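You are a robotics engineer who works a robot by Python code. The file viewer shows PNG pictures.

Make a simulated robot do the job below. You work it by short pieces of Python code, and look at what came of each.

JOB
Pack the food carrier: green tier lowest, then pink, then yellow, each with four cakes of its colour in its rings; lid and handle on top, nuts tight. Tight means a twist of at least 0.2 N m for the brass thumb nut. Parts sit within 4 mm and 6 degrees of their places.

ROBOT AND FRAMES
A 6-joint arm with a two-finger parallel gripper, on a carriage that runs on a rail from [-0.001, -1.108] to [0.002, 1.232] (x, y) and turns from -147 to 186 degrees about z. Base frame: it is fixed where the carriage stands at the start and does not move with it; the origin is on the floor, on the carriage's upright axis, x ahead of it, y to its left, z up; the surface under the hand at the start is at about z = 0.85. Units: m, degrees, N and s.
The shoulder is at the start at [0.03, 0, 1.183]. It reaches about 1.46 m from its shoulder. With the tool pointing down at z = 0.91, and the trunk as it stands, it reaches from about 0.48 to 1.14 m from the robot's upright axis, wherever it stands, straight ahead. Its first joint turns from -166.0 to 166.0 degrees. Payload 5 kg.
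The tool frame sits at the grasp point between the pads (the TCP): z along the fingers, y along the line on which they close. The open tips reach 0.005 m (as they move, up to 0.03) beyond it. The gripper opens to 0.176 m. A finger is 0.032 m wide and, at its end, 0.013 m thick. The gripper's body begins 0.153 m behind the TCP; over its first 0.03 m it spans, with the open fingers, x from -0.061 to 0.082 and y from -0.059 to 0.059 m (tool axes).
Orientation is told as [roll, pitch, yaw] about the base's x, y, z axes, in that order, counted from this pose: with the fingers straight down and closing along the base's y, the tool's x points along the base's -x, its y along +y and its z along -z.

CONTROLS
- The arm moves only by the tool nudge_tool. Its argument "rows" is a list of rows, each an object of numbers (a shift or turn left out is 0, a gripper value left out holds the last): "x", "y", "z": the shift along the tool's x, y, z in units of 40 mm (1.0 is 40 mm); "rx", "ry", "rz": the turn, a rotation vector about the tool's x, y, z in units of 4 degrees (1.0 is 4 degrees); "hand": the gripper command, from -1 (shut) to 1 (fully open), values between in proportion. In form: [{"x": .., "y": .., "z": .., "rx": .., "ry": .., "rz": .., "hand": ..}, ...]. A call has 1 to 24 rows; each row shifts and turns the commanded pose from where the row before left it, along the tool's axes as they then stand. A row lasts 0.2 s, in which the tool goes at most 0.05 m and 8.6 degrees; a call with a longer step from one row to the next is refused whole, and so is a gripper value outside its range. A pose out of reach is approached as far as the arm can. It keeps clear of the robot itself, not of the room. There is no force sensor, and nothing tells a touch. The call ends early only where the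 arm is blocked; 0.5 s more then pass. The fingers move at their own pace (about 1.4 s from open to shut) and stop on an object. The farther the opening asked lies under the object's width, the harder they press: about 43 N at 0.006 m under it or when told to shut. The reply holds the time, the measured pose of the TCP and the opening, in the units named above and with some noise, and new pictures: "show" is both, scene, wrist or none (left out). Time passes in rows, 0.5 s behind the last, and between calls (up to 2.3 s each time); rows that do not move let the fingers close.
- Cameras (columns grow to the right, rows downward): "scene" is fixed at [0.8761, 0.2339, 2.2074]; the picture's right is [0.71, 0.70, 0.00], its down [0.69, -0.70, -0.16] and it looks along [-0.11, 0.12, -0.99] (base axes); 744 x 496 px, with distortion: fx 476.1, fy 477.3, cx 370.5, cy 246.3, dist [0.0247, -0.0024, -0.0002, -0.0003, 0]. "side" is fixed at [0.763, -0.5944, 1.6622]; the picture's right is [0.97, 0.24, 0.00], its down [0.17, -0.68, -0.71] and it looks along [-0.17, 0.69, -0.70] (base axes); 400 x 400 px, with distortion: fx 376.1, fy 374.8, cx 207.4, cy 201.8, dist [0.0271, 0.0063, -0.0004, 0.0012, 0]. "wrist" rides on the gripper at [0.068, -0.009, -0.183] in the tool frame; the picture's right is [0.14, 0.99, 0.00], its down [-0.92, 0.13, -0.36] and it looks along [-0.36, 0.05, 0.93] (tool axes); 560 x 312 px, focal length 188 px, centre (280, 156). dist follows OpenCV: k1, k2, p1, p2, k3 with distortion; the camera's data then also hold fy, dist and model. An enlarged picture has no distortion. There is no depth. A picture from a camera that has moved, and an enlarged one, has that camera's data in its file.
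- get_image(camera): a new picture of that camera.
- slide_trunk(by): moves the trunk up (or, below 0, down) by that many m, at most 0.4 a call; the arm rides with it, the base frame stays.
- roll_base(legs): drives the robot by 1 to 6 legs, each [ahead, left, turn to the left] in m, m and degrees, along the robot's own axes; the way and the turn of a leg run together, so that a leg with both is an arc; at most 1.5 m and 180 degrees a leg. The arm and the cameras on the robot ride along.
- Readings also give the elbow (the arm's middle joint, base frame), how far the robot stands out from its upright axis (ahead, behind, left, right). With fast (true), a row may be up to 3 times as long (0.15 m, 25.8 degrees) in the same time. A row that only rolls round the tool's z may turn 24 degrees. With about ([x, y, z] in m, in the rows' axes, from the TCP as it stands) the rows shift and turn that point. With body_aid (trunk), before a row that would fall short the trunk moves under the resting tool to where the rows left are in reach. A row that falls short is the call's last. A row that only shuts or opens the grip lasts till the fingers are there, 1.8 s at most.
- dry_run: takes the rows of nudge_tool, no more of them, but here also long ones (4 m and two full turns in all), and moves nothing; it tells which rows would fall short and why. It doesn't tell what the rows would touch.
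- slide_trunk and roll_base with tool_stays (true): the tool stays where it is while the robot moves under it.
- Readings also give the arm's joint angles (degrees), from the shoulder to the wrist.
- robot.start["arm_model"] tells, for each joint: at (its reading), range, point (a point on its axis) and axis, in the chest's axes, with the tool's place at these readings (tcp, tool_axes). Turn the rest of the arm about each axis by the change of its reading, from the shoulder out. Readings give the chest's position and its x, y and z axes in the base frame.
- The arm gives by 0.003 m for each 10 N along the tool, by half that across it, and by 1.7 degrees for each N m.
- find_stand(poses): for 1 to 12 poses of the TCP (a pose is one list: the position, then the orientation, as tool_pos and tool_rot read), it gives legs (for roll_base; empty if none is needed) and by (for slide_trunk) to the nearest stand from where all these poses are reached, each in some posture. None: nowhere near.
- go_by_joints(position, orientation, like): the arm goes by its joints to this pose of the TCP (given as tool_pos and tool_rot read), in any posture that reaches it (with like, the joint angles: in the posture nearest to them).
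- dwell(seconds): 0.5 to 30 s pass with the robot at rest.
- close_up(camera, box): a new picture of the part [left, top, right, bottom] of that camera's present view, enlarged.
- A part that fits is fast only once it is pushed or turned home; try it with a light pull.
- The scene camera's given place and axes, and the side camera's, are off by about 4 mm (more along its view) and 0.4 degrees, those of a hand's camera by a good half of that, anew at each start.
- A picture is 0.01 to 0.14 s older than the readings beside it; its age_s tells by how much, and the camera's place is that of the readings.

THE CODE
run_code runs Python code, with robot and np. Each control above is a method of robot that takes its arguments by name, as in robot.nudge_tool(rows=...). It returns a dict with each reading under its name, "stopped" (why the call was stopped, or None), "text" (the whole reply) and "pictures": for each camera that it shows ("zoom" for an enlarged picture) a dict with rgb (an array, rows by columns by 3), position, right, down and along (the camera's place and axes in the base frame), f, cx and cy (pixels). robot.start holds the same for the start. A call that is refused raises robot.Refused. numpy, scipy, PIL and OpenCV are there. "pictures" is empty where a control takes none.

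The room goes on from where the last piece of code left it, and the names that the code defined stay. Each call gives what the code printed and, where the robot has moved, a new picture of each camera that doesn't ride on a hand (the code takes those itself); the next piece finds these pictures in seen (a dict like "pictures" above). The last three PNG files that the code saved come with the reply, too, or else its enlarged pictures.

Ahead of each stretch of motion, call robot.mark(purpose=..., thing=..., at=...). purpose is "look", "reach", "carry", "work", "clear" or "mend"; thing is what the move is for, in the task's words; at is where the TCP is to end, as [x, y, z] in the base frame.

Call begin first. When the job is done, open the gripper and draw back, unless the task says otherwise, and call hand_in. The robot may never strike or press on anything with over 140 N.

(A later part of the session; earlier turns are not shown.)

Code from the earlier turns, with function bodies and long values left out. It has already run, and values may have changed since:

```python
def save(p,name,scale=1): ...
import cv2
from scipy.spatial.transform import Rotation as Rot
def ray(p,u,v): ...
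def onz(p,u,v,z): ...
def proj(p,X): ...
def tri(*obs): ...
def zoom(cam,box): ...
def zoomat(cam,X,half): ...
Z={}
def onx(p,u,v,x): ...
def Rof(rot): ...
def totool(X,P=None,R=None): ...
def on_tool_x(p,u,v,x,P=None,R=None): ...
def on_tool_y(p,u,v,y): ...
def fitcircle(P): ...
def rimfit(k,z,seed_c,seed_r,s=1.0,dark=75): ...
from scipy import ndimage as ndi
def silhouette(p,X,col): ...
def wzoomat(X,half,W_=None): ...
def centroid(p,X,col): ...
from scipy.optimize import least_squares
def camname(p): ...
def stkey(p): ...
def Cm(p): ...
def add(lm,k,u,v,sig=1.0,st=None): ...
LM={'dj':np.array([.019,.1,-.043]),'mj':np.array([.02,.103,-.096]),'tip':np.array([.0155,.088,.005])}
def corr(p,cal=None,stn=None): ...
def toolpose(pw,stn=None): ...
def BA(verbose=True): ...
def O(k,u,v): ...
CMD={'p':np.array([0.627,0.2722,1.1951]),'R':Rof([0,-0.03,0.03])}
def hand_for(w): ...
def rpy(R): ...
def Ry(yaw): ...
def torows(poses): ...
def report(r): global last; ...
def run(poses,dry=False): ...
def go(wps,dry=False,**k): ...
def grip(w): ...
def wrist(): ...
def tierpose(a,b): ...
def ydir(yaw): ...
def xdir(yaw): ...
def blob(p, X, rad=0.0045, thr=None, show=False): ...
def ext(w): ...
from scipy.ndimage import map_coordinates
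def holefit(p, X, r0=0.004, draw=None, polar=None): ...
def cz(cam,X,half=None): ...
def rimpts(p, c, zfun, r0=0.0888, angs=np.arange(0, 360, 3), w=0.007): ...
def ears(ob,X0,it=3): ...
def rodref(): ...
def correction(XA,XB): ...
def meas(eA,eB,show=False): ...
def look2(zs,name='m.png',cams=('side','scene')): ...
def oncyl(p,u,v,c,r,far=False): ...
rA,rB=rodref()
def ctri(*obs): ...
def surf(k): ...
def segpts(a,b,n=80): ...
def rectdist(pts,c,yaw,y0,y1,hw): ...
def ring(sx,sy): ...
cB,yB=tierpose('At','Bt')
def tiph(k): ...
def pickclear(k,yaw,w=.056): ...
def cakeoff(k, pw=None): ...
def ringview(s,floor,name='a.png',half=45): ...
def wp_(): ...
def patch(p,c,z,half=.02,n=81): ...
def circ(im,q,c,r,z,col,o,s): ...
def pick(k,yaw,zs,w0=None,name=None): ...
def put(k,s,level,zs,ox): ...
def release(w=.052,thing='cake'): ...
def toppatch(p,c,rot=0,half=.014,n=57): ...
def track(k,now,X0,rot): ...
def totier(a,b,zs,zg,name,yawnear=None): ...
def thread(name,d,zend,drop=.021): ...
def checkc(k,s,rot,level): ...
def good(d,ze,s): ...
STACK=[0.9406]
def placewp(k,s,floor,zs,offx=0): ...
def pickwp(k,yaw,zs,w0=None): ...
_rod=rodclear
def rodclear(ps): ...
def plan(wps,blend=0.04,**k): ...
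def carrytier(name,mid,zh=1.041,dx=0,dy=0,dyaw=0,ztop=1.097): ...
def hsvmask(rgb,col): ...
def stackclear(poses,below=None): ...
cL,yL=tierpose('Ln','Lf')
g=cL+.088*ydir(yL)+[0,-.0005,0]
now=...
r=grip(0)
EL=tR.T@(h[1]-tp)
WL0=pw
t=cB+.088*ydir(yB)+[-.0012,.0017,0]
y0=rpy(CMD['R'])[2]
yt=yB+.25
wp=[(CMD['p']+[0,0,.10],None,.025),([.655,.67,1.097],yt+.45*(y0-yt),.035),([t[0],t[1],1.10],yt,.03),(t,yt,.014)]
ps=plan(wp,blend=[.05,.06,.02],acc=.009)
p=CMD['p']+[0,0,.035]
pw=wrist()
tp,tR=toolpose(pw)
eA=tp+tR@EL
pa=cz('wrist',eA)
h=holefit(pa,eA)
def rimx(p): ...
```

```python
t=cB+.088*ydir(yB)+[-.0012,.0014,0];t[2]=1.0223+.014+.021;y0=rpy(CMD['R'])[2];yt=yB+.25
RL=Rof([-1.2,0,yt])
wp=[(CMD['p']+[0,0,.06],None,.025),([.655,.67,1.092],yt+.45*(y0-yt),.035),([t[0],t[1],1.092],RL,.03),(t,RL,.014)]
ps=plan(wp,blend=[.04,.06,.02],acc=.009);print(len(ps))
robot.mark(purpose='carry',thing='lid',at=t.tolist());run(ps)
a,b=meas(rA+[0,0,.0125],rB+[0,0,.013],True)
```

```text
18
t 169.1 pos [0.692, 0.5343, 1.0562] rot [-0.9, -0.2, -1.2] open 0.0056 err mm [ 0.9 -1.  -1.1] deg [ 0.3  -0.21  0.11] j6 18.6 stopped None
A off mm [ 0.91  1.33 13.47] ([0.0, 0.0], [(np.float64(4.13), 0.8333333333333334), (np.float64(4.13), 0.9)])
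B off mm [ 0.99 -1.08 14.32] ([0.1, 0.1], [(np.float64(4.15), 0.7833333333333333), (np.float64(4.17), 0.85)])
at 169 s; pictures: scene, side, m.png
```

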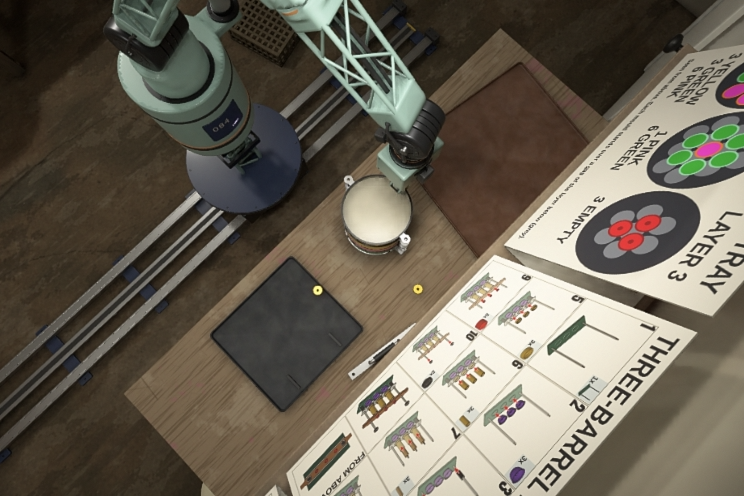

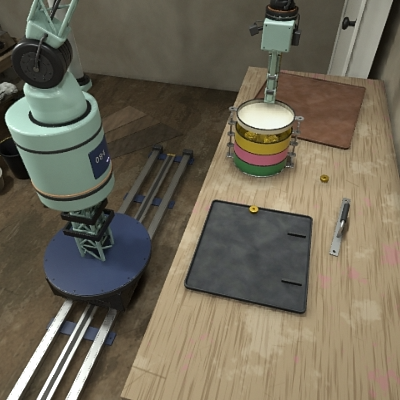

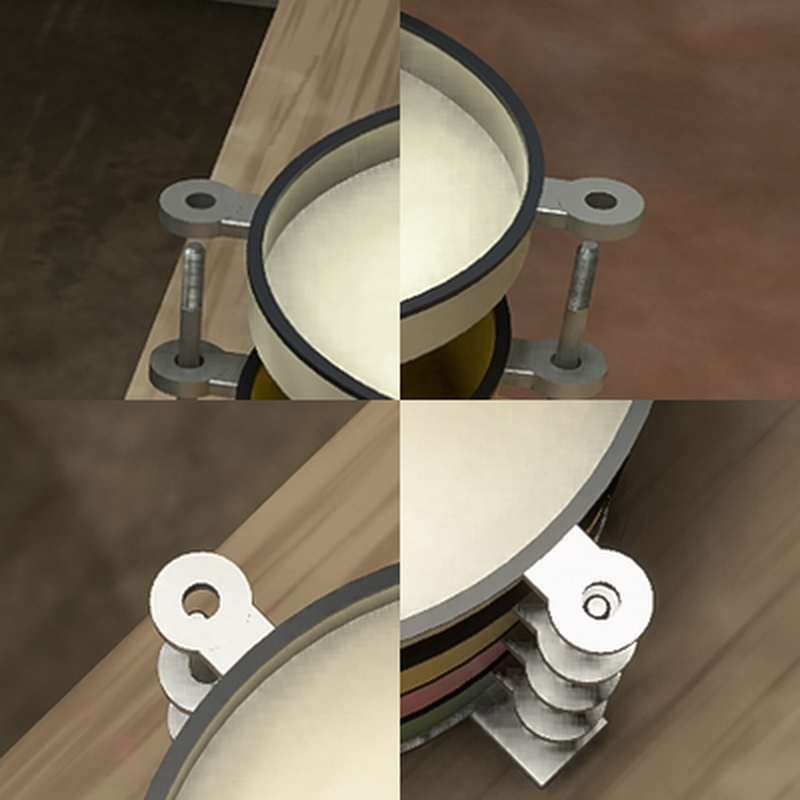

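```python
def correction(XA,XB,gy=1.0):
    cm=(XA+XB)/2;cr=(rA+rB)/2
    dyaw=gy*(np.arctan2(*(rB-rA)[[1,0]])-np.arctan2(*(XB-XA)[[1,0]]))
    dR=Rot.from_rotvec([0,0,dyaw]).as_matrix();d=cr-cm;d[2]=0
    return cm+dR@(CMD['p']-cm)+d,dR@CMD['R'],cm[2]
p,R,zc=correction(a,b,.85);p[2]-=.005
robot.mark(purpose='carry',thing='lid',at=p.tolist())
go([(p,R,.004)])
a,b=meas(rA+[0,0,.0085],rB+[0,0,.009],True)
```

```text
t 170.1 pos [0.6901, 0.5351, 1.0507] rot [-1.4, -0.1, -0.7] open 0.0056 err mm [ 0.8 -0.1 -1.6] deg [-0.2  -0.1   0.05] j6 18.6 stopped None
A off mm [-1.02  0.3   8.67] ([0.0, 0.0], [(np.float64(4.1), 0.8333333333333334), (np.float64(4.13), 0.8333333333333334)])
B off mm [-0.87 -0.34  9.51] ([0.1, 0.1], [(np.float64(4.13), 0.8333333333333334), (np.float64(4.18), 0.7333333333333333)])
at 170 s; pictures: scene, side, m.png
```

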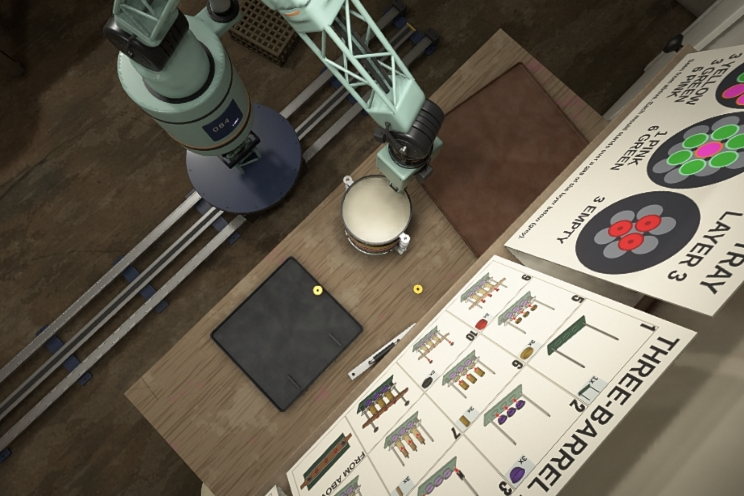

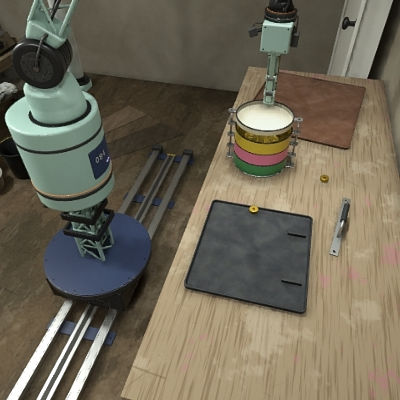

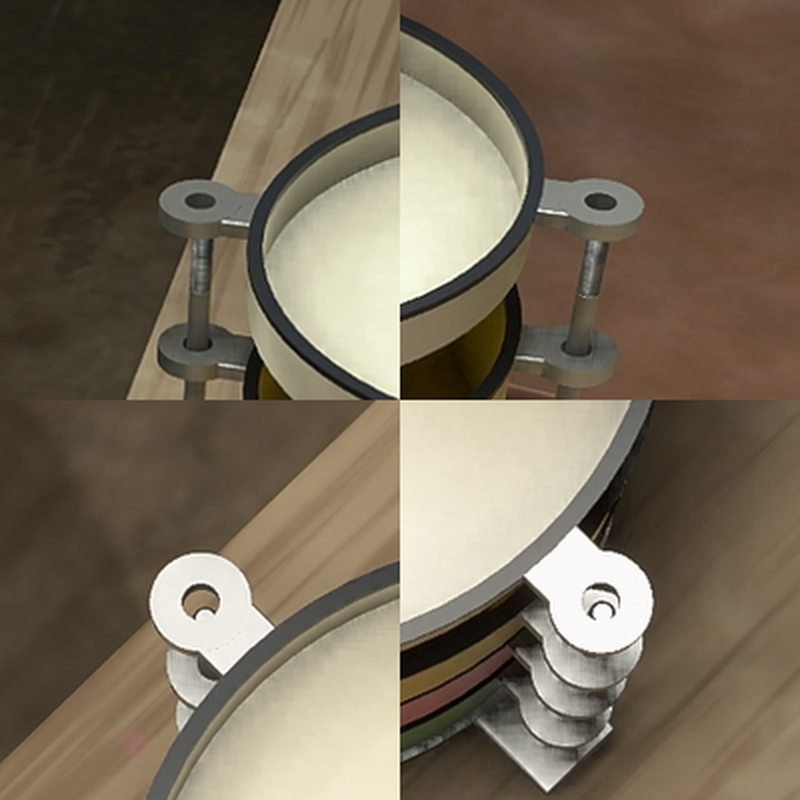

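```python
e=CMD['p']+[.0006,0,-.0288]
robot.mark(purpose='carry',thing='lid',at=e.tolist())
go([(CMD['p']+[.0006,0,-.002],None,.002),(e+[0,0,.016],None,.004),(e,None,.006)],blend=0);wp_()
look2(1.0)
X=np.array([cB[0],cB[1],.95]);save(cz('side',X,42),'a.png',2)
```

```text
t 171.7 pos [0.6914, 0.5347, 1.0242] rot [-1.4, 0.1, -0.7] open 0.0056 err mm [ 1.5 -0.5  0.7] deg [-0.2   0.1   0.05] j6 18.6 stopped None
  cam-based tcp [0.692  0.5356 1.0245] [-1.19 -0.05 -0.51] err [2.1 0.4 1. ]
at 172 s; pictures: scene, side, m.png, a.png
```

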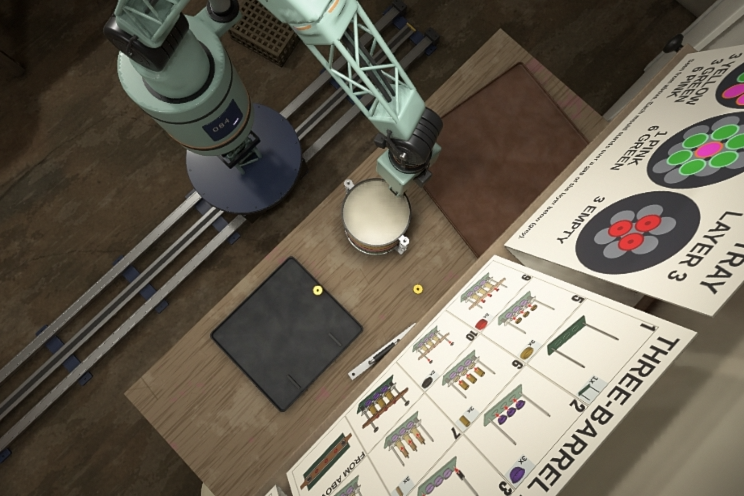

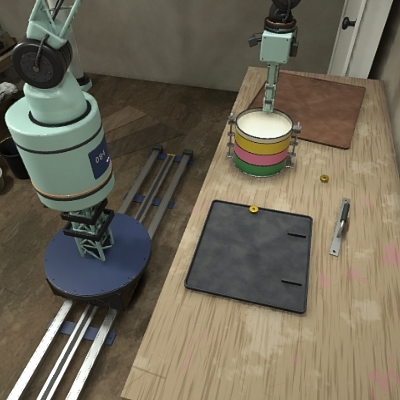

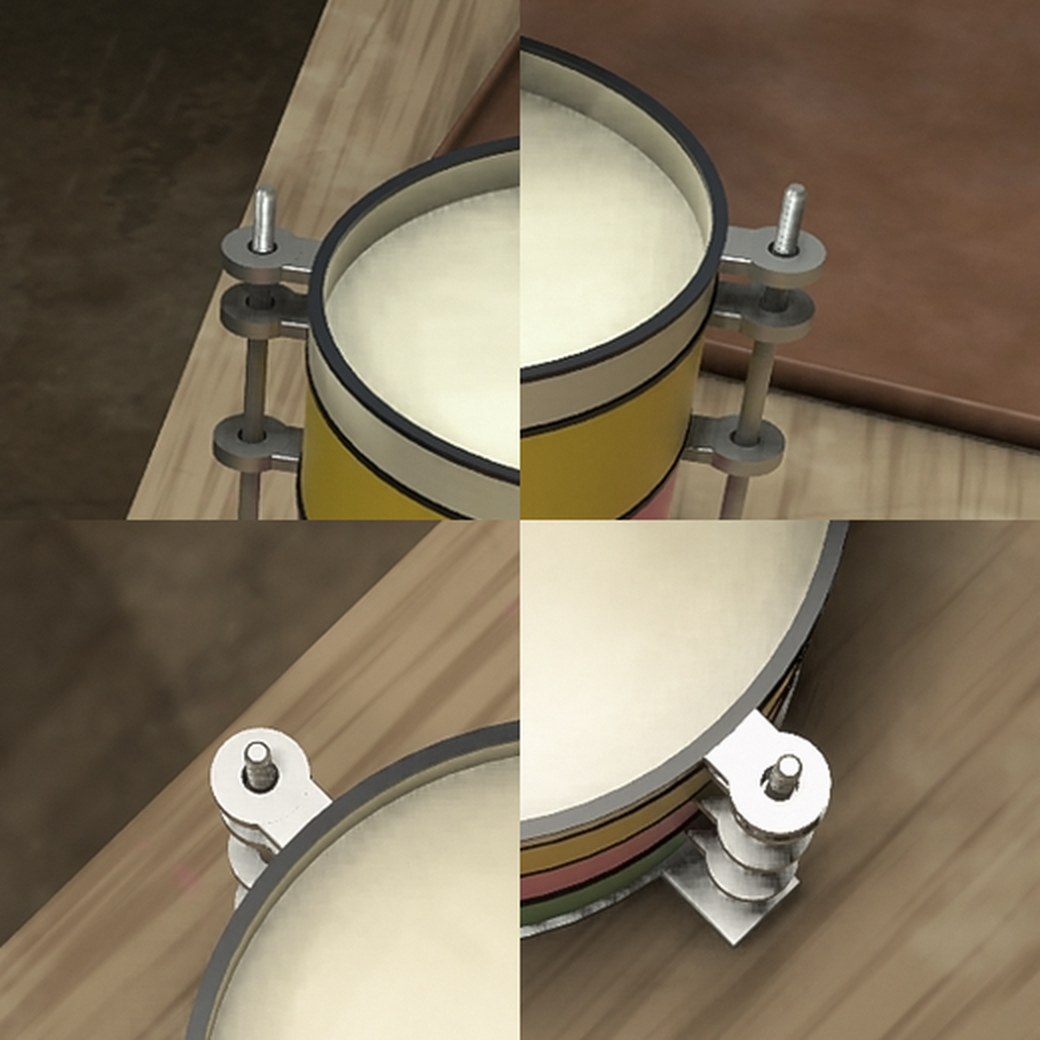

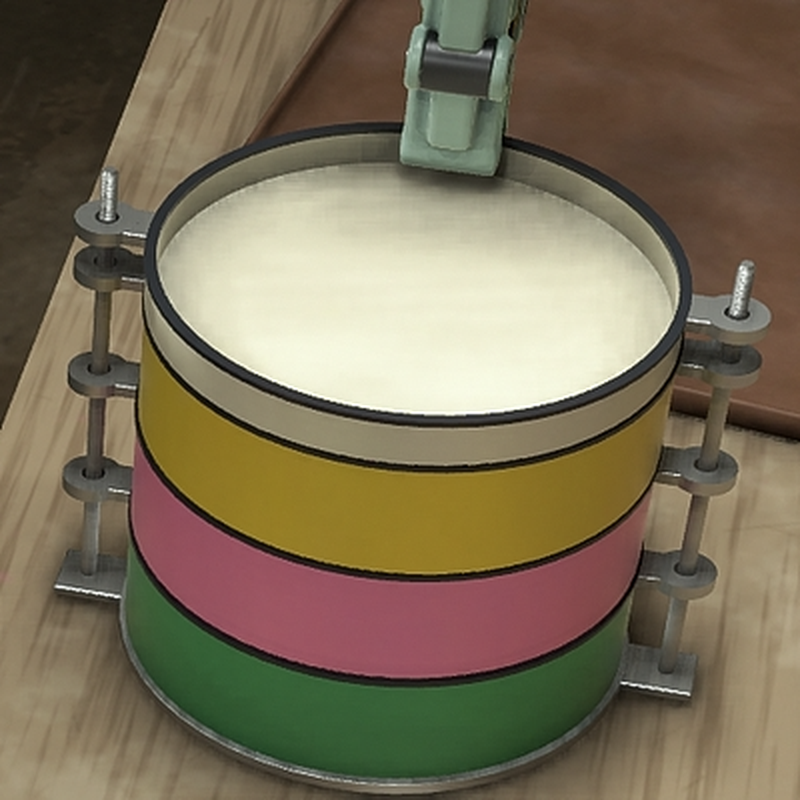

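```python
n_=ctri(O('s_handle',420,350),O('w0_h',511,435),O('w1_h',386,404),O('t_handle',489,492));print('grip near end',n_)
f_=ctri(O('w0_h',751,493),O('w1_h',640,465),O('s_handle',466,152));print('grip far end',f_)
print('post near',ctri(O('s_handle',360,533),O('w0_h',407,303),O('w1_h',368,278)),'post far',ctri(O('w0_h',726,386),O('w1_h',715,365)))
cH,yH=tierpose('Hn','Hf');print(cH,yH,LM['Hn'],LM['Hf'])
q=corr(Z['w1_h']);a_=onx(q,395/2,374/2,n_[0][0]);b_=onx(q,377/2,435/2,n_[0][0]);d_=np.linalg.norm(n_[0]-q['position']);print('grip dia',np.hypot(18,61)/2/q['f']*((n_[0]-q['position'])@q['along']))
```

```text
grip near end (array([0.9547, 0.1708, 0.9002]), [0.0, 0.3, 0.4, 0.3])
grip far end (array([0.9648, 0.2386, 0.9012]), [0.8, 0.7, 0.7])
post near (array([0.9525, 0.1549, 0.8524]), [0.3, 0.2, 0.2]) post far (array([0.9677, 0.2534, 0.8532]), [0.2, 0.2])
[0.96   0.2043 0.8529] 80.91537984739209 [0.9433 0.0996 0.853 ] [0.9767 0.3089 0.8529]
grip dia 0.016469975409458385
at 172 s; pictures: none, as the robot has not moved
```

```python
release(.02,'lid')
STACK[0]=1.0046
g=np.array([cH[0]-.0007,cH[1]+.0003,.9165]);p=CMD['p']
wp=[([p[0],p[1],1.075],Ry(-1),.03),([.775,.36,1.07],32,.045,.04),(g+[0,0,.055],yH,.045),(g,yH,.018)]
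ps=plan(wp,blend=[.025,.06,.028]);print(len(ps),_rod(ps))
for p_,R,_ in ps:print(p_.round(3),rpy(R)[2].round(),end='; ')
go(wp,dry=True,blend=[.025,.06,.028])
robot.mark(purpose='reach',thing='handle',at=g.tolist());run(ps)
pw=wrist();save(pw,'a.png',2);tp,tR=wp_()
h=holefit(cz('wrist',LM['Hn']),LM['Hn'],.0046);print('hole in tool',tR.T@(h[1]-tp),h[2:],'far',tR.T@(LM['Hf']-tp))
X=np.array([cB[0],cB[1],1.0]);Z['t13']=cz('scene',X);save(Z['t13'],'b.png',1.5);print('rods',proj(corr(Z['t13']),[rA,rB])*1.5)
```

```text
t 172.5 pos [0.6913, 0.5344, 1.0214] rot [-1.4, 0.0, -0.7] open 0.0199 err mm [ 1.4 -0.8 -2.1] deg [-0.2   0.    0.05] j6 18.6 stopped None
18 62
[0.69  0.535 1.03 ] -1.0; [0.69  0.535 1.049] -1.0; [0.695 0.525 1.072] 1.0; [0.71  0.494 1.074] 7.0; [0.729 0.455 1.073] 14.0; [0.748 0.416 1.072] 21.0; [0.769 0.379 1.068] 29.0; [0.794 0.347 1.059] 37.0; [0.822 0.32  1.045] 44.0; [0.852 0.295 1.029] 52.0; [0.881 0.27  1.013] 60.0; [0.911 0.245 0.997] 68.0; [0.936 0.224 0.984] 75.0; [0.952 0.211 0.971] 80.0; [0.958 0.206 0.957] 81.0; [0.959 0.205 0.94 ] 81.0; [0.959 0.205 0.923] 81.0; [0.959 0.205 0.916] 81.0; 18 every row is in reach
t 176.6 pos [0.9597, 0.2033, 0.9164] rot [0.1, 0.0, 80.9] open 0.0399 err mm [ 0.4 -1.3 -0.1] deg [ 0.02  0.1  -0.02] j6 -89.8 stopped None
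  cam-based tcp [0.9598 0.2038 0.9162] [-0.01 -0.1  80.9 ] err [ 0.5 -0.7 -0.3]
hole in tool [ 0.1052 -0.0008  0.0631] (np.float64(0.00446751195722267), 1.0) far [-0.1063 -0.0001  0.0635]
rods [[306.5905 100.5144]
 [816.8887 616.6311]]
at 177 s; pictures: scene, side, a.png, b.png
```

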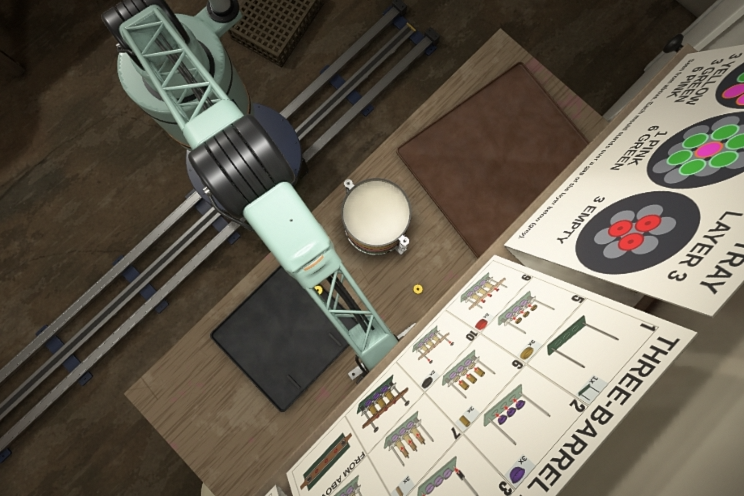

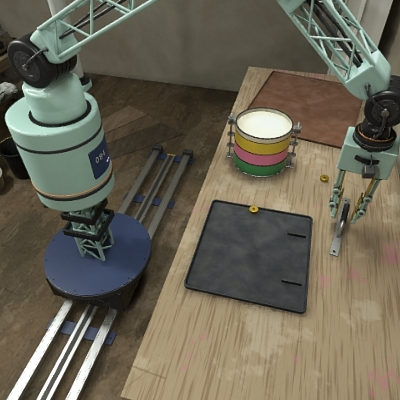

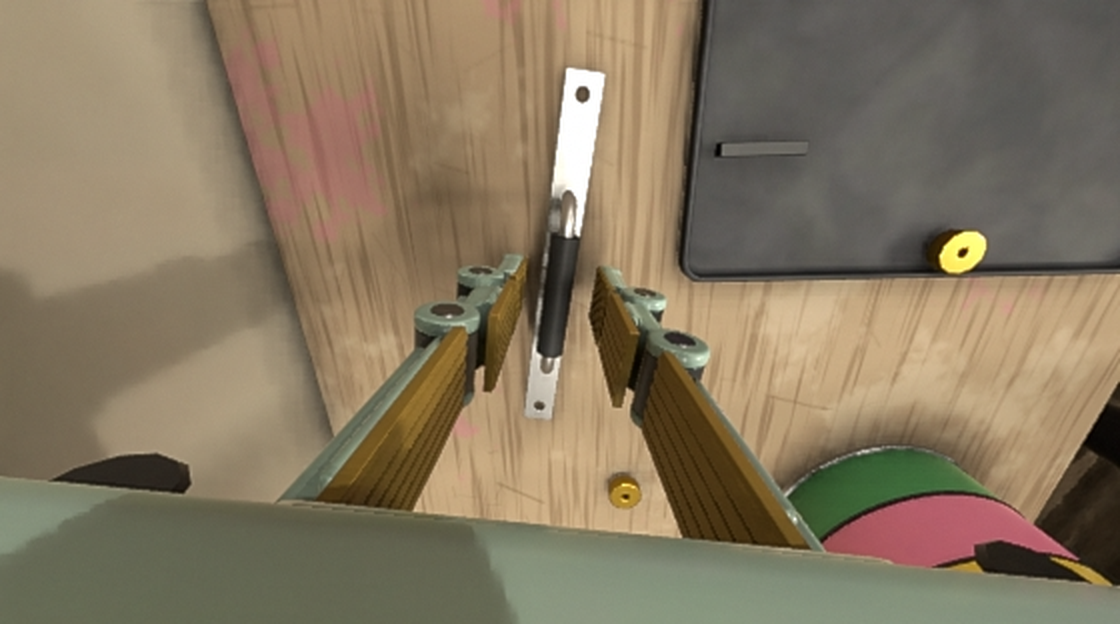

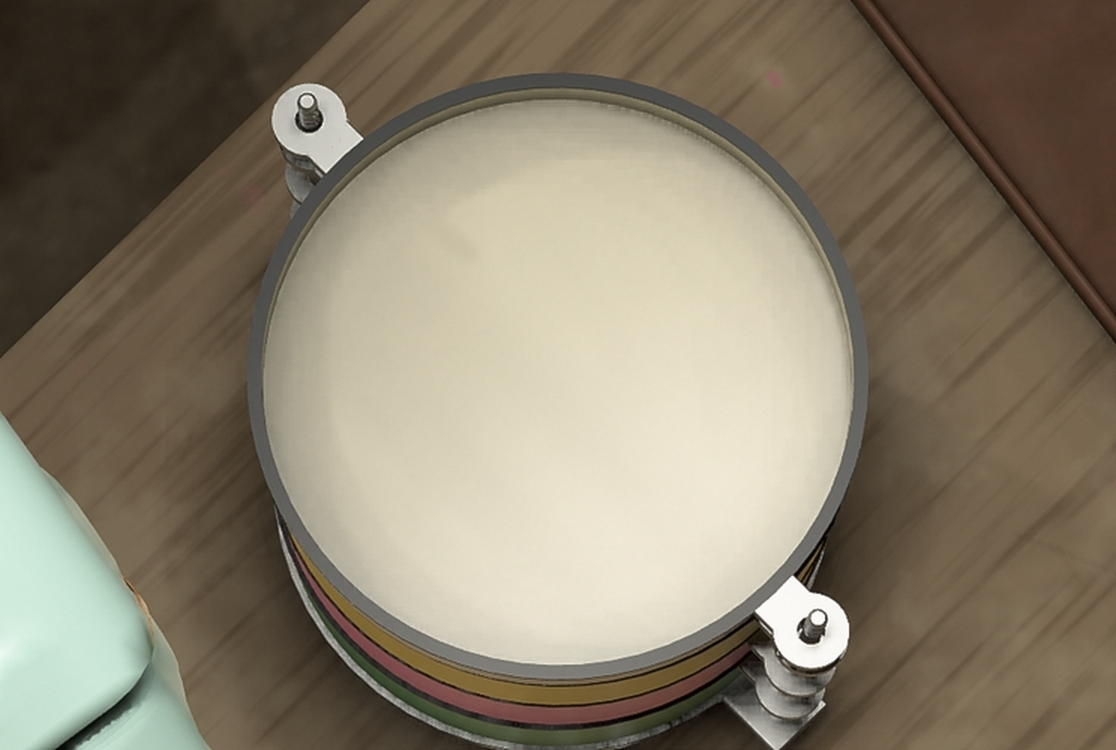

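```python
r=grip(0);assert .012<r['opening']<.019
pw=wrist();tp,tR=toolpose(pw)
HN=tR.T@(holefit(cz('wrist',LM['Hn']),LM['Hn'],.0045)[1]-tp);hf=holefit(cz('wrist',LM['Hf']),LM['Hf'],.0045);HF=tR.T@(hf[1]-tp);print(HN,HF,hf[2:])
mid=(HN+HF)/2;dyaw=np.degrees(np.arctan2(HF[1]-HN[1],HN[0]-HF[0]));print('in-hand yaw',dyaw,mid)
yt=yB-dyaw+.1;t=cB-Ry(yt)@[mid[0],mid[1],0]+[-.0004,-.0005,0];t[2]=1.0223+.0115+.0633
wp=[(CMD['p']+[0,0,.045],None,.025),([.775,.25,1.092],38,.042),([t[0],t[1],1.122],yt,.035),(t,yt,.014)]
ps=plan(wp,blend=[.025,.06,.02],acc=.011);print(len(ps))
for p_,R,_ in ps:print(p_.round(3),rpy(R)[2].round(),end='; ')
assert all(p_[2]<1.06 for p_,_,_ in ps if p_[0]>.84)
robot.mark(purpose='carry',thing='handle',at=t.tolist());run(ps)
pw=wrist();tp,tR=wp_();eA=tp+tR@HN;eB=tp+tR@HF
Z['wh_A']=cz('wrist',eA);Z['wh_B']=cz('wrist',eB);save(Z['wh_A'],'a.png',2);save(Z['wh_B'],'b.png',2)
print('A by pose',(eA-rA)*1000,'B',(eB-rB)*1000)
pb=[cz('side',eB),cz('scene',eB)];b=ears(pb,eB);print('B fixed',(b[0]-rB)*1000,b[1:])
pa=cz('side',eA);h=holefit(pa,[eA[0],eA[1],b[0][2]],.0045);print('A side',(h[1]-rA)*1000,h[2:])
look2(1.03)
```

```text
t 177.5 pos [0.9602, 0.2033, 0.9165] rot [0.1, 0.0, 80.9] open 0.0154 err mm [ 0.9 -1.3  0. ] deg [ 0.02  0.1  -0.02] j6 -89.8 stopped None
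[ 0.1053 -0.0001  0.0631] [-0.1065  0.      0.0635] (np.float64(0.004481257771558443), 0.85)
in-hand yaw 0.03601928531142172 [-0.0006 -0.0001  0.0633]
18
[0.959 0.205 0.922] 81.0; [0.959 0.205 0.938] 81.0; [0.954 0.206 0.961] 80.0; [0.935 0.211 0.979] 75.0; [0.906 0.218 0.999] 68.0; [0.873 0.226 1.023] 61.0; [0.84  0.234 1.046] 53.0; [0.807 0.244 1.069] 45.0; [0.779 0.262 1.087] 37.0; [0.759 0.288 1.097] 30.0; [0.744 0.319 1.103] 24.0; [0.731 0.351 1.107] 18.0; [0.717 0.382 1.112] 11.0; [0.704 0.411 1.117] 5.0; [0.694 0.433 1.12 ] 1.0; [0.689 0.445 1.116] -1.0; [0.689 0.445 1.102] -1.0; [0.689 0.445 1.097] -1.0; t 181.5 pos [0.6891, 0.446, 1.094] rot [-0.1, 0.0, -1.6] open 0.0154 err mm [ 0.2  0.5 -3.1] deg [-0.1   0.   -0.11] j6 9.8 stopped None
  cam-based tcp [0.6899 0.4437 1.0963] [-0.19 -0.04 -1.53] err [ 1.  -1.8 -0.8]
A by pose [ 0.8731 -2.8389 10.8532] B [ 0.8552 -2.709  10.6109]
B fixed [ 0.3228 -1.8734  9.6389] ([0.1, 0.1], [(np.float64(4.65), 0.6166666666666667), (np.float64(4.5), 1.0)])
A side [-0.1848 -0.2343  9.6666] (np.float64(0.0046730189102076715), 0.48333333333333334)
at 181 s; pictures: scene, side, a.png, b.png, m.png
```

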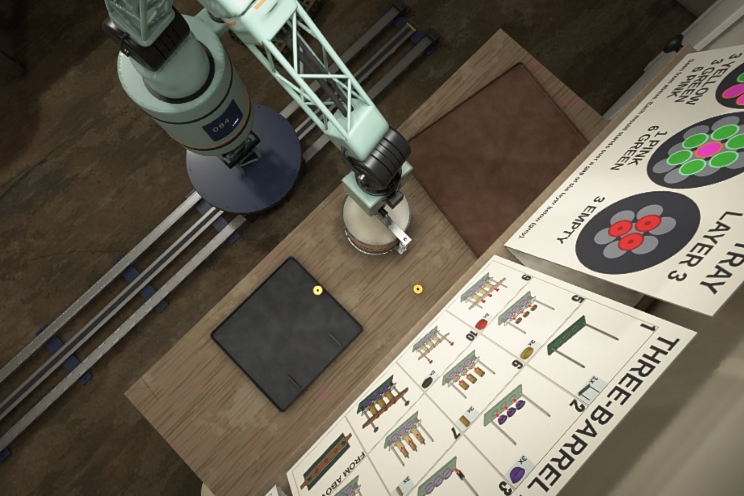

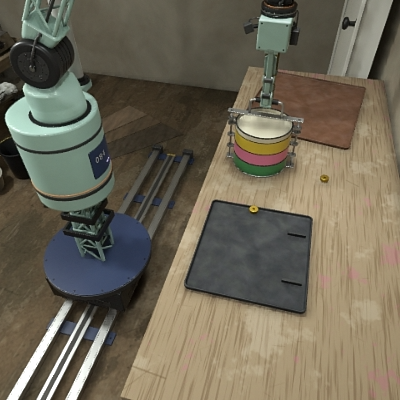

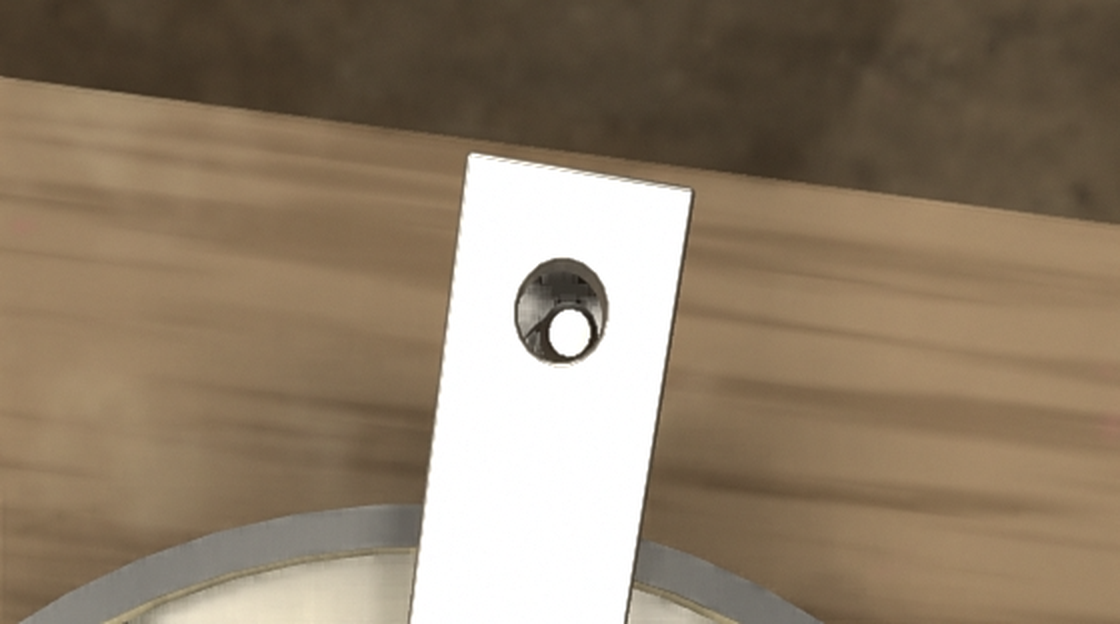

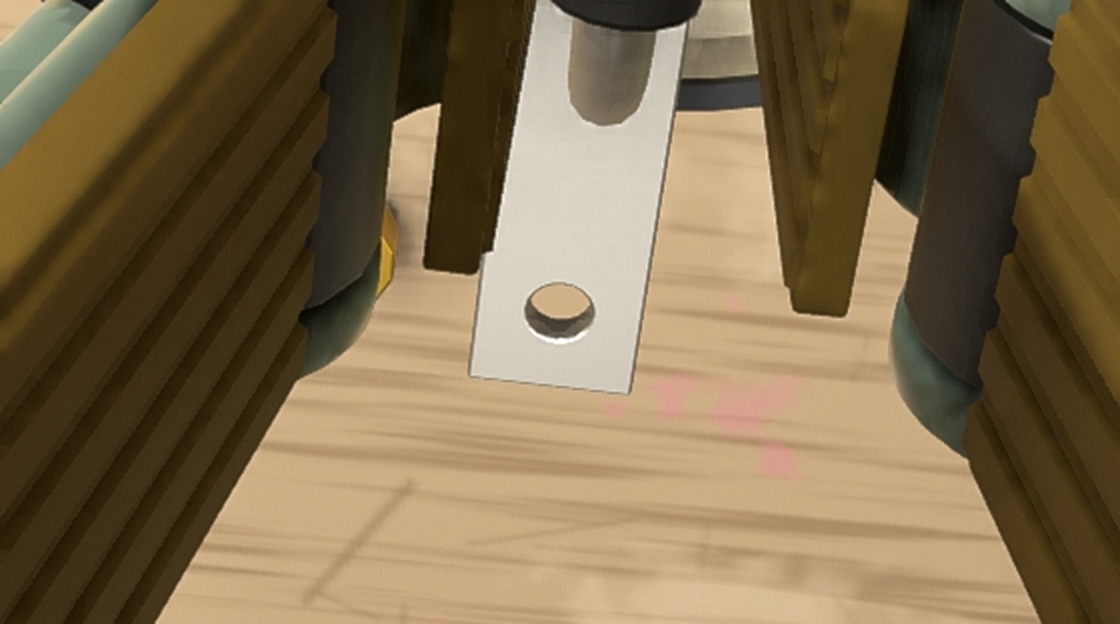

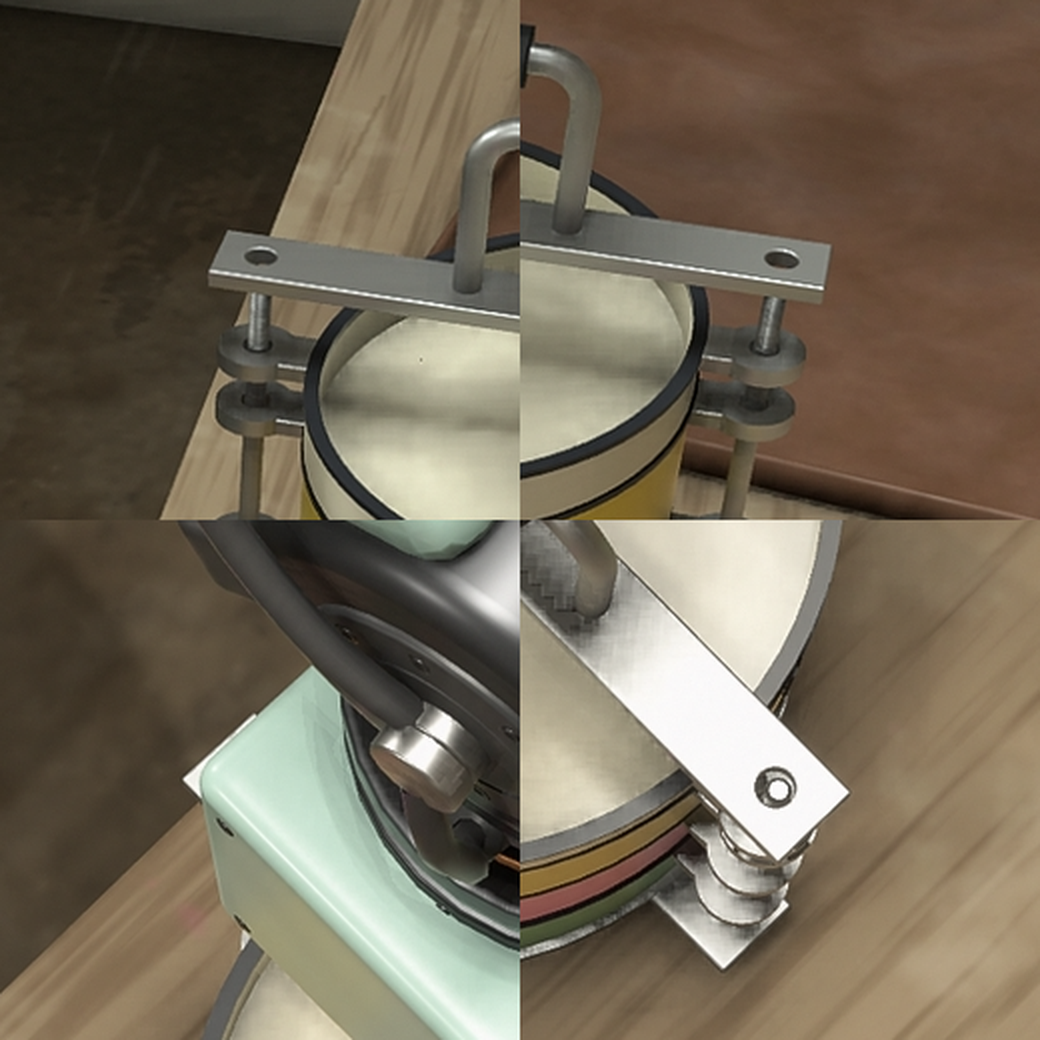

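```python
q=corr(Z['wh_A']);hA=onz(q,561/2,312/2,1.0223+.0098);tA=onz(q,570/2,333/2,1.0223);print('A hole - rod',(hA-tA)*1000,'rod seen vs map',(tA-rA)*1000)
a=rA+(hA-tA);bb=b[0].copy();print((a-rA)*1000,(bb-rB)*1000)
```

```text
A hole - rod [-0.1565 -1.5073  9.8   ] rod seen vs map [ 0.8422 -1.2405 -0.0195]
[-0.1565 -1.5073  9.8   ] [ 0.3228 -1.8734  9.6389]
at 181 s; pictures: none, as the robot has not moved
```

```python
e=CMD['p']+[0,.0015,-.0225]
robot.mark(purpose='carry',thing='handle',at=e.tolist())
go([(CMD['p']+[0,.0015,-.001],None,.0015),(e+[0,0,.012],None,.004),(e,None,.005)],blend=0,acc=.004);wp_()
look2(1.01)
pw=wrist();tp,tR=toolpose(pw);save(cz('wrist',tp+tR@HN),'a.png',2)
```

```text
t 183.3 pos [0.6901, 0.4465, 1.0728] rot [-0.1, 0.1, -1.5] open 0.0154 err mm [ 1.2 -0.5 -1.8] deg [-0.1   0.1  -0.01] j6 9.9 stopped None
  cam-based tcp [0.6896 0.4442 1.0722] [-0.11  0.04 -1.4 ] err [ 0.7 -2.8 -2.4]
at 183 s; pictures: scene, side, m.png, a.png
```

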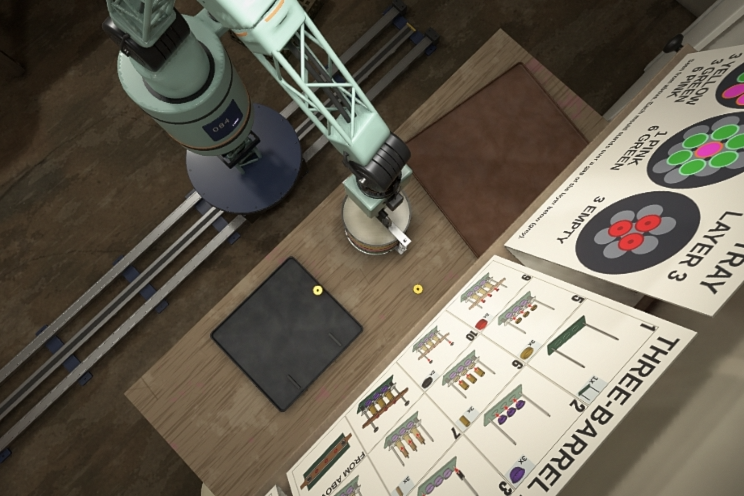

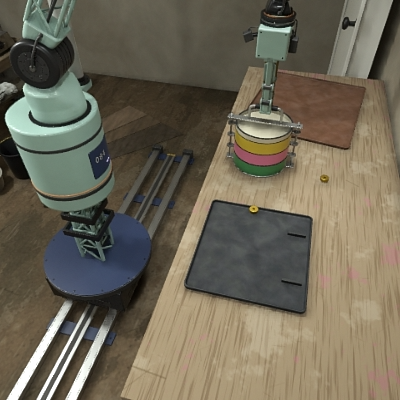

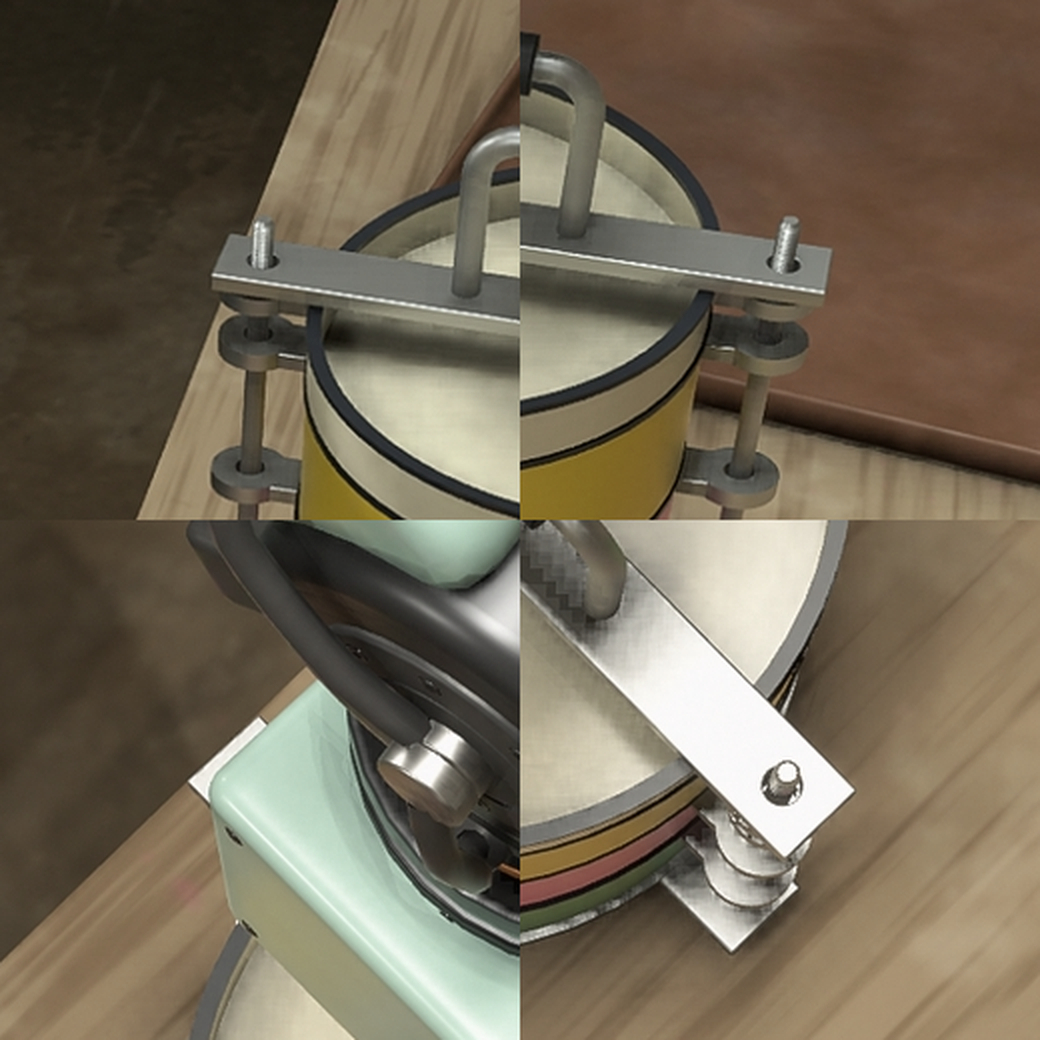

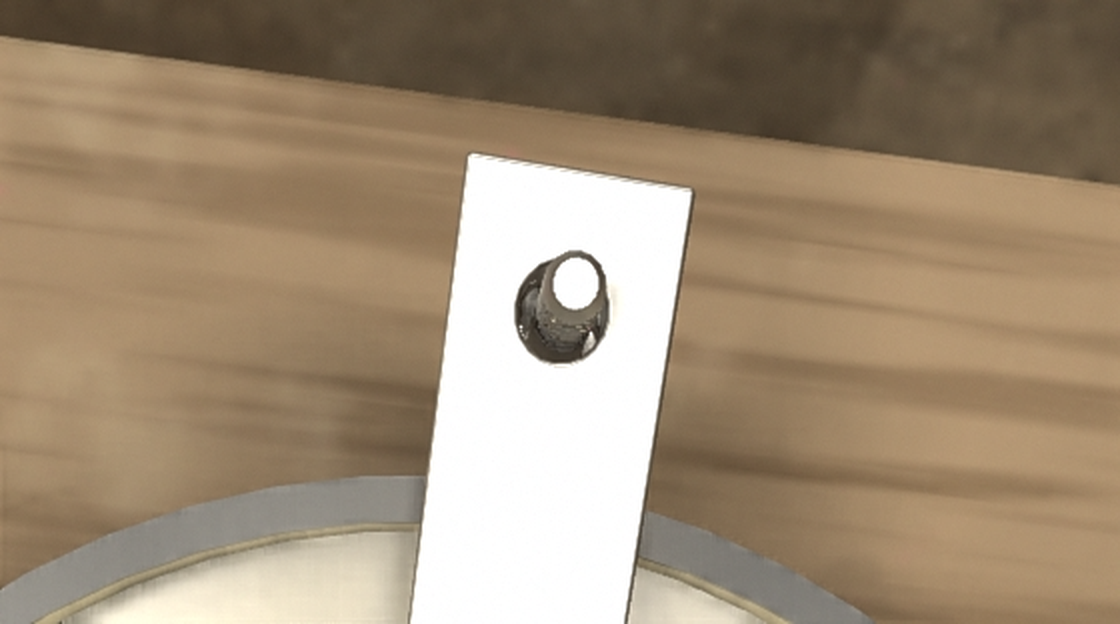

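```python
def polyfit12(p,X,r0=.0135):
    q=corr(p);g=cv2.GaussianBlur(np.asarray(p['rgb']).astype('float32'),(0,0),.7);A=np.radians(np.arange(0,360,2));out=[]
    for a in A:
        rr=np.linspace(.010,.017,71);uv=proj(q,X+np.outer(rr,[np.cos(a),np.sin(a),0]))-.5
        v=np.stack([map_coordinates(g[...,c],[uv[:,1],uv[:,0]],order=1) for c in range(3)],1).sum(1);gr=-np.gradient(ndi.gaussian_filter1d(v,1));out.append(rr[np.argmax(gr)])
    out=np.array(out)
    def f(x):
        d=(A-x[3]+np.pi/12)%(np.pi/6)-np.pi/12
        return (x[2]/np.cos(d)+x[0]*np.cos(A)+x[1]*np.sin(A)-out)/.0001
    best=min((least_squares(f,[0,0,.013,ph],loss='cauchy',x_scale=[.001,.001,.001,.1]) for ph in np.radians([0,10,20])),key=lambda s:s.cost)
    return best.x[:3]*1000,np.degrees(best.x[3])%30,best.cost
for n in('N1','N2'):print(n,LM[n],polyfit12(cz('scene',LM[n]),LM[n]))
print(polyfit12(Z['w1_n'],LM['N1']))
p=cz('side',LM['N1']);Z['sN1']=p;u,v=proj(corr(p),LM['N1'])[0].astype(int);save({'rgb':np.clip(np.asarray(p['rgb'])[v-70:v+70,u-110:u+110]*1.6,0,255)},'a.png',5)
X=np.array([.874,-.1025,.855]);p=cz('side',X);Z['sTC']=p;save({'rgb':np.clip(np.asarray(p['rgb'])*1.6,0,255)},'b.png',2)
p=cz('scene',LM['N1']);u,v=proj(corr(p),LM['N1'])[0].astype(int);save({'rgb':np.clip(np.asarray(p['rgb'])[v-70:v+70,u-110:u+110]*1.3,0,255)},'c.png',5);Z['tN1']=p;print(u,v)
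```

```text
N1 [0.7091 0.1927 0.8677] (array([ 0.1752, -0.1184, 12.6131]), np.float64(26.06250975346105), np.float64(58.26655757371148))
N2 [0.9083 0.394  0.862 ] (array([ 0.2324, -0.1577, 12.4824]), np.float64(0.6035730666782493), np.float64(45.779549316989296))
(array([-0.0052,  0.0385, 12.7038]), np.float64(26.36039952412034), np.float64(59.38334111080071))
371 249
at 183 s; pictures: a.png, b.png, c.png
```

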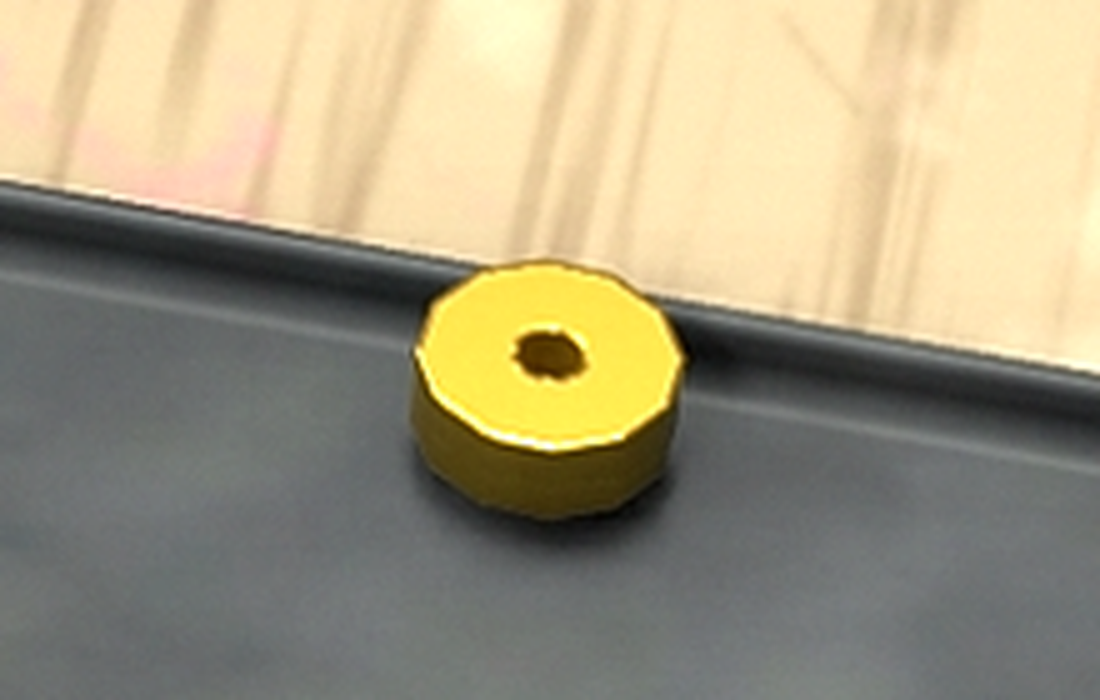

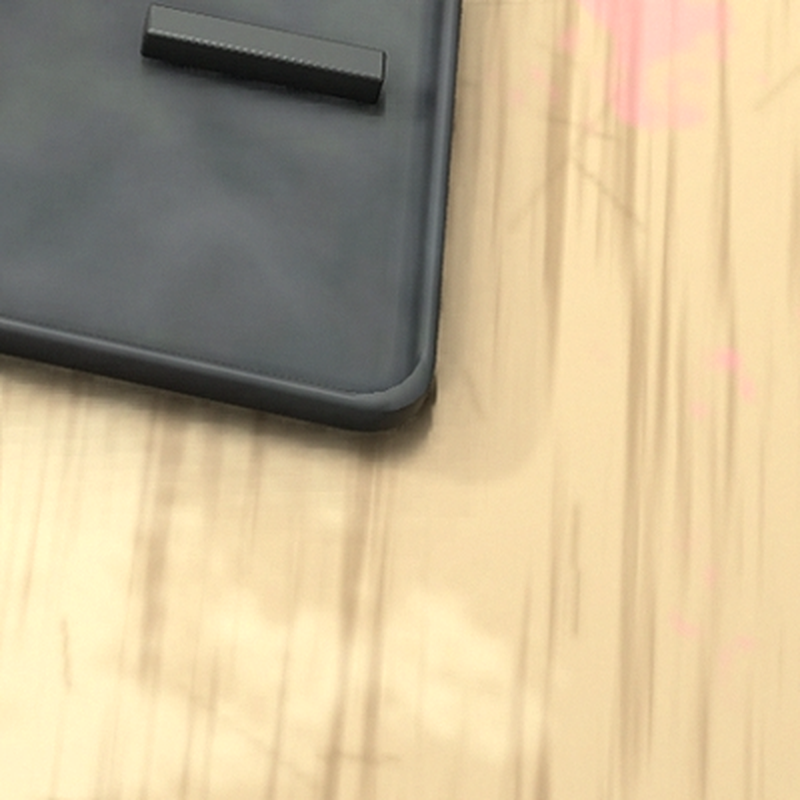

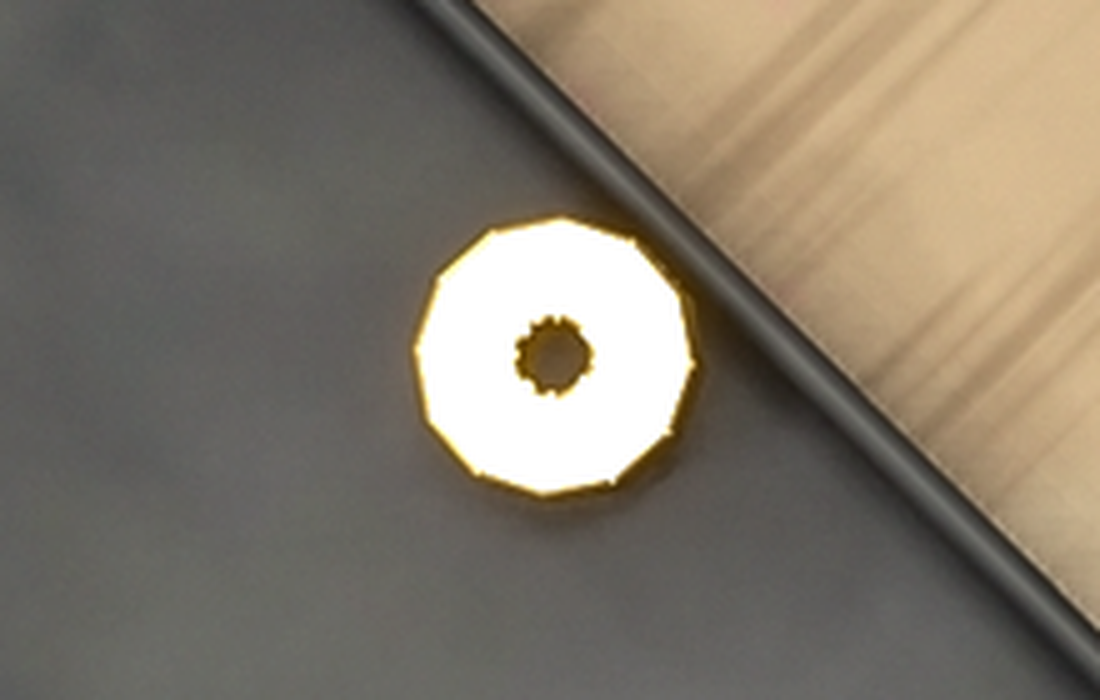

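```python
release(.036,'handle')
N2=LM['N2']+[.0002,-.0001,0];g=np.array([N2[0]-.0004,N2[1],.8838]);p=CMD['p']
wp=[([p[0],p[1],1.118],None,.025),([.79,.372,1.10],36,.04,.04),(g+[0,0,.09],90.6,.045),(g+[0,0,.02],90.6,.03),(g,90.6,.014)]
ps=plan(wp,blend=[.015,.05,.04]);print(len(ps),_rod(ps))
for p_,R,_ in ps:print(p_.round(3),rpy(R)[2].round(),end='; ')
assert all(p_[2]<1.06 for p_,_,_ in ps if p_[0]>.845)
robot.mark(purpose='reach',thing='brass thumb nut',at=g.tolist());run(ps)
pw=wrist();tp,tR=wp_();Z['wn2']=cz('wrist',N2);save(Z['wn2'],'a.png',2)
h=holefit(Z['wn2'],N2,.0037);print('nut in tool',tR.T@(h[1]-tp),h[2:])
save(cz('side',N2+[0,0,.01]),'b.png',2)
Z['t14']=cz('scene',[cB[0],cB[1],1.0]);save(Z['t14'],'c.png',1.5)
```

```text
t 184.1 pos [0.6899, 0.4465, 1.0731] rot [-0.1, 0.1, -1.5] open 0.0361 err mm [ 1.  -0.5 -1.5] deg [-0.1   0.1  -0.01] j6 9.9 stopped None
19 10
[0.689 0.447 1.081] -1.0; [0.689 0.447 1.101] -1.0; [0.697 0.441 1.116] 1.0; [0.717 0.426 1.113] 9.0; [0.739 0.41  1.109] 17.0; [0.76  0.395 1.105] 25.0; [0.78  0.384 1.097] 33.0; [0.799 0.378 1.086] 41.0; [0.817 0.377 1.071] 49.0; [0.834 0.38  1.053] 57.0; [0.852 0.383 1.034] 64.0; [0.869 0.387 1.016] 72.0; [0.886 0.39  0.998] 80.0; [0.899 0.392 0.978] 88.0; [0.907 0.394 0.953] 91.0; [0.908 0.394 0.924] 91.0; [0.908 0.394 0.904] 91.0; [0.908 0.394 0.89 ] 91.0; [0.908 0.394 0.884] 91.0; t 188.5 pos [0.908, 0.3932, 0.8816] rot [0.1, 0.3, 90.4] open 0.0402 err mm [-0.1 -0.7 -2.2] deg [-0.3  0.1 -0.2] j6 -87.3 stopped None
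  cam-based tcp [0.9081 0.3939 0.8831] [ 0.11  0.1  90.46] err [-0.   0.  -0.7]
nut in tool [-0.0011 -0.0005  0.0211] (np.float64(0.003971568116593803), 0.6833333333333333)
at 188 s; pictures: scene, side, a.png, b.png, c.png
```

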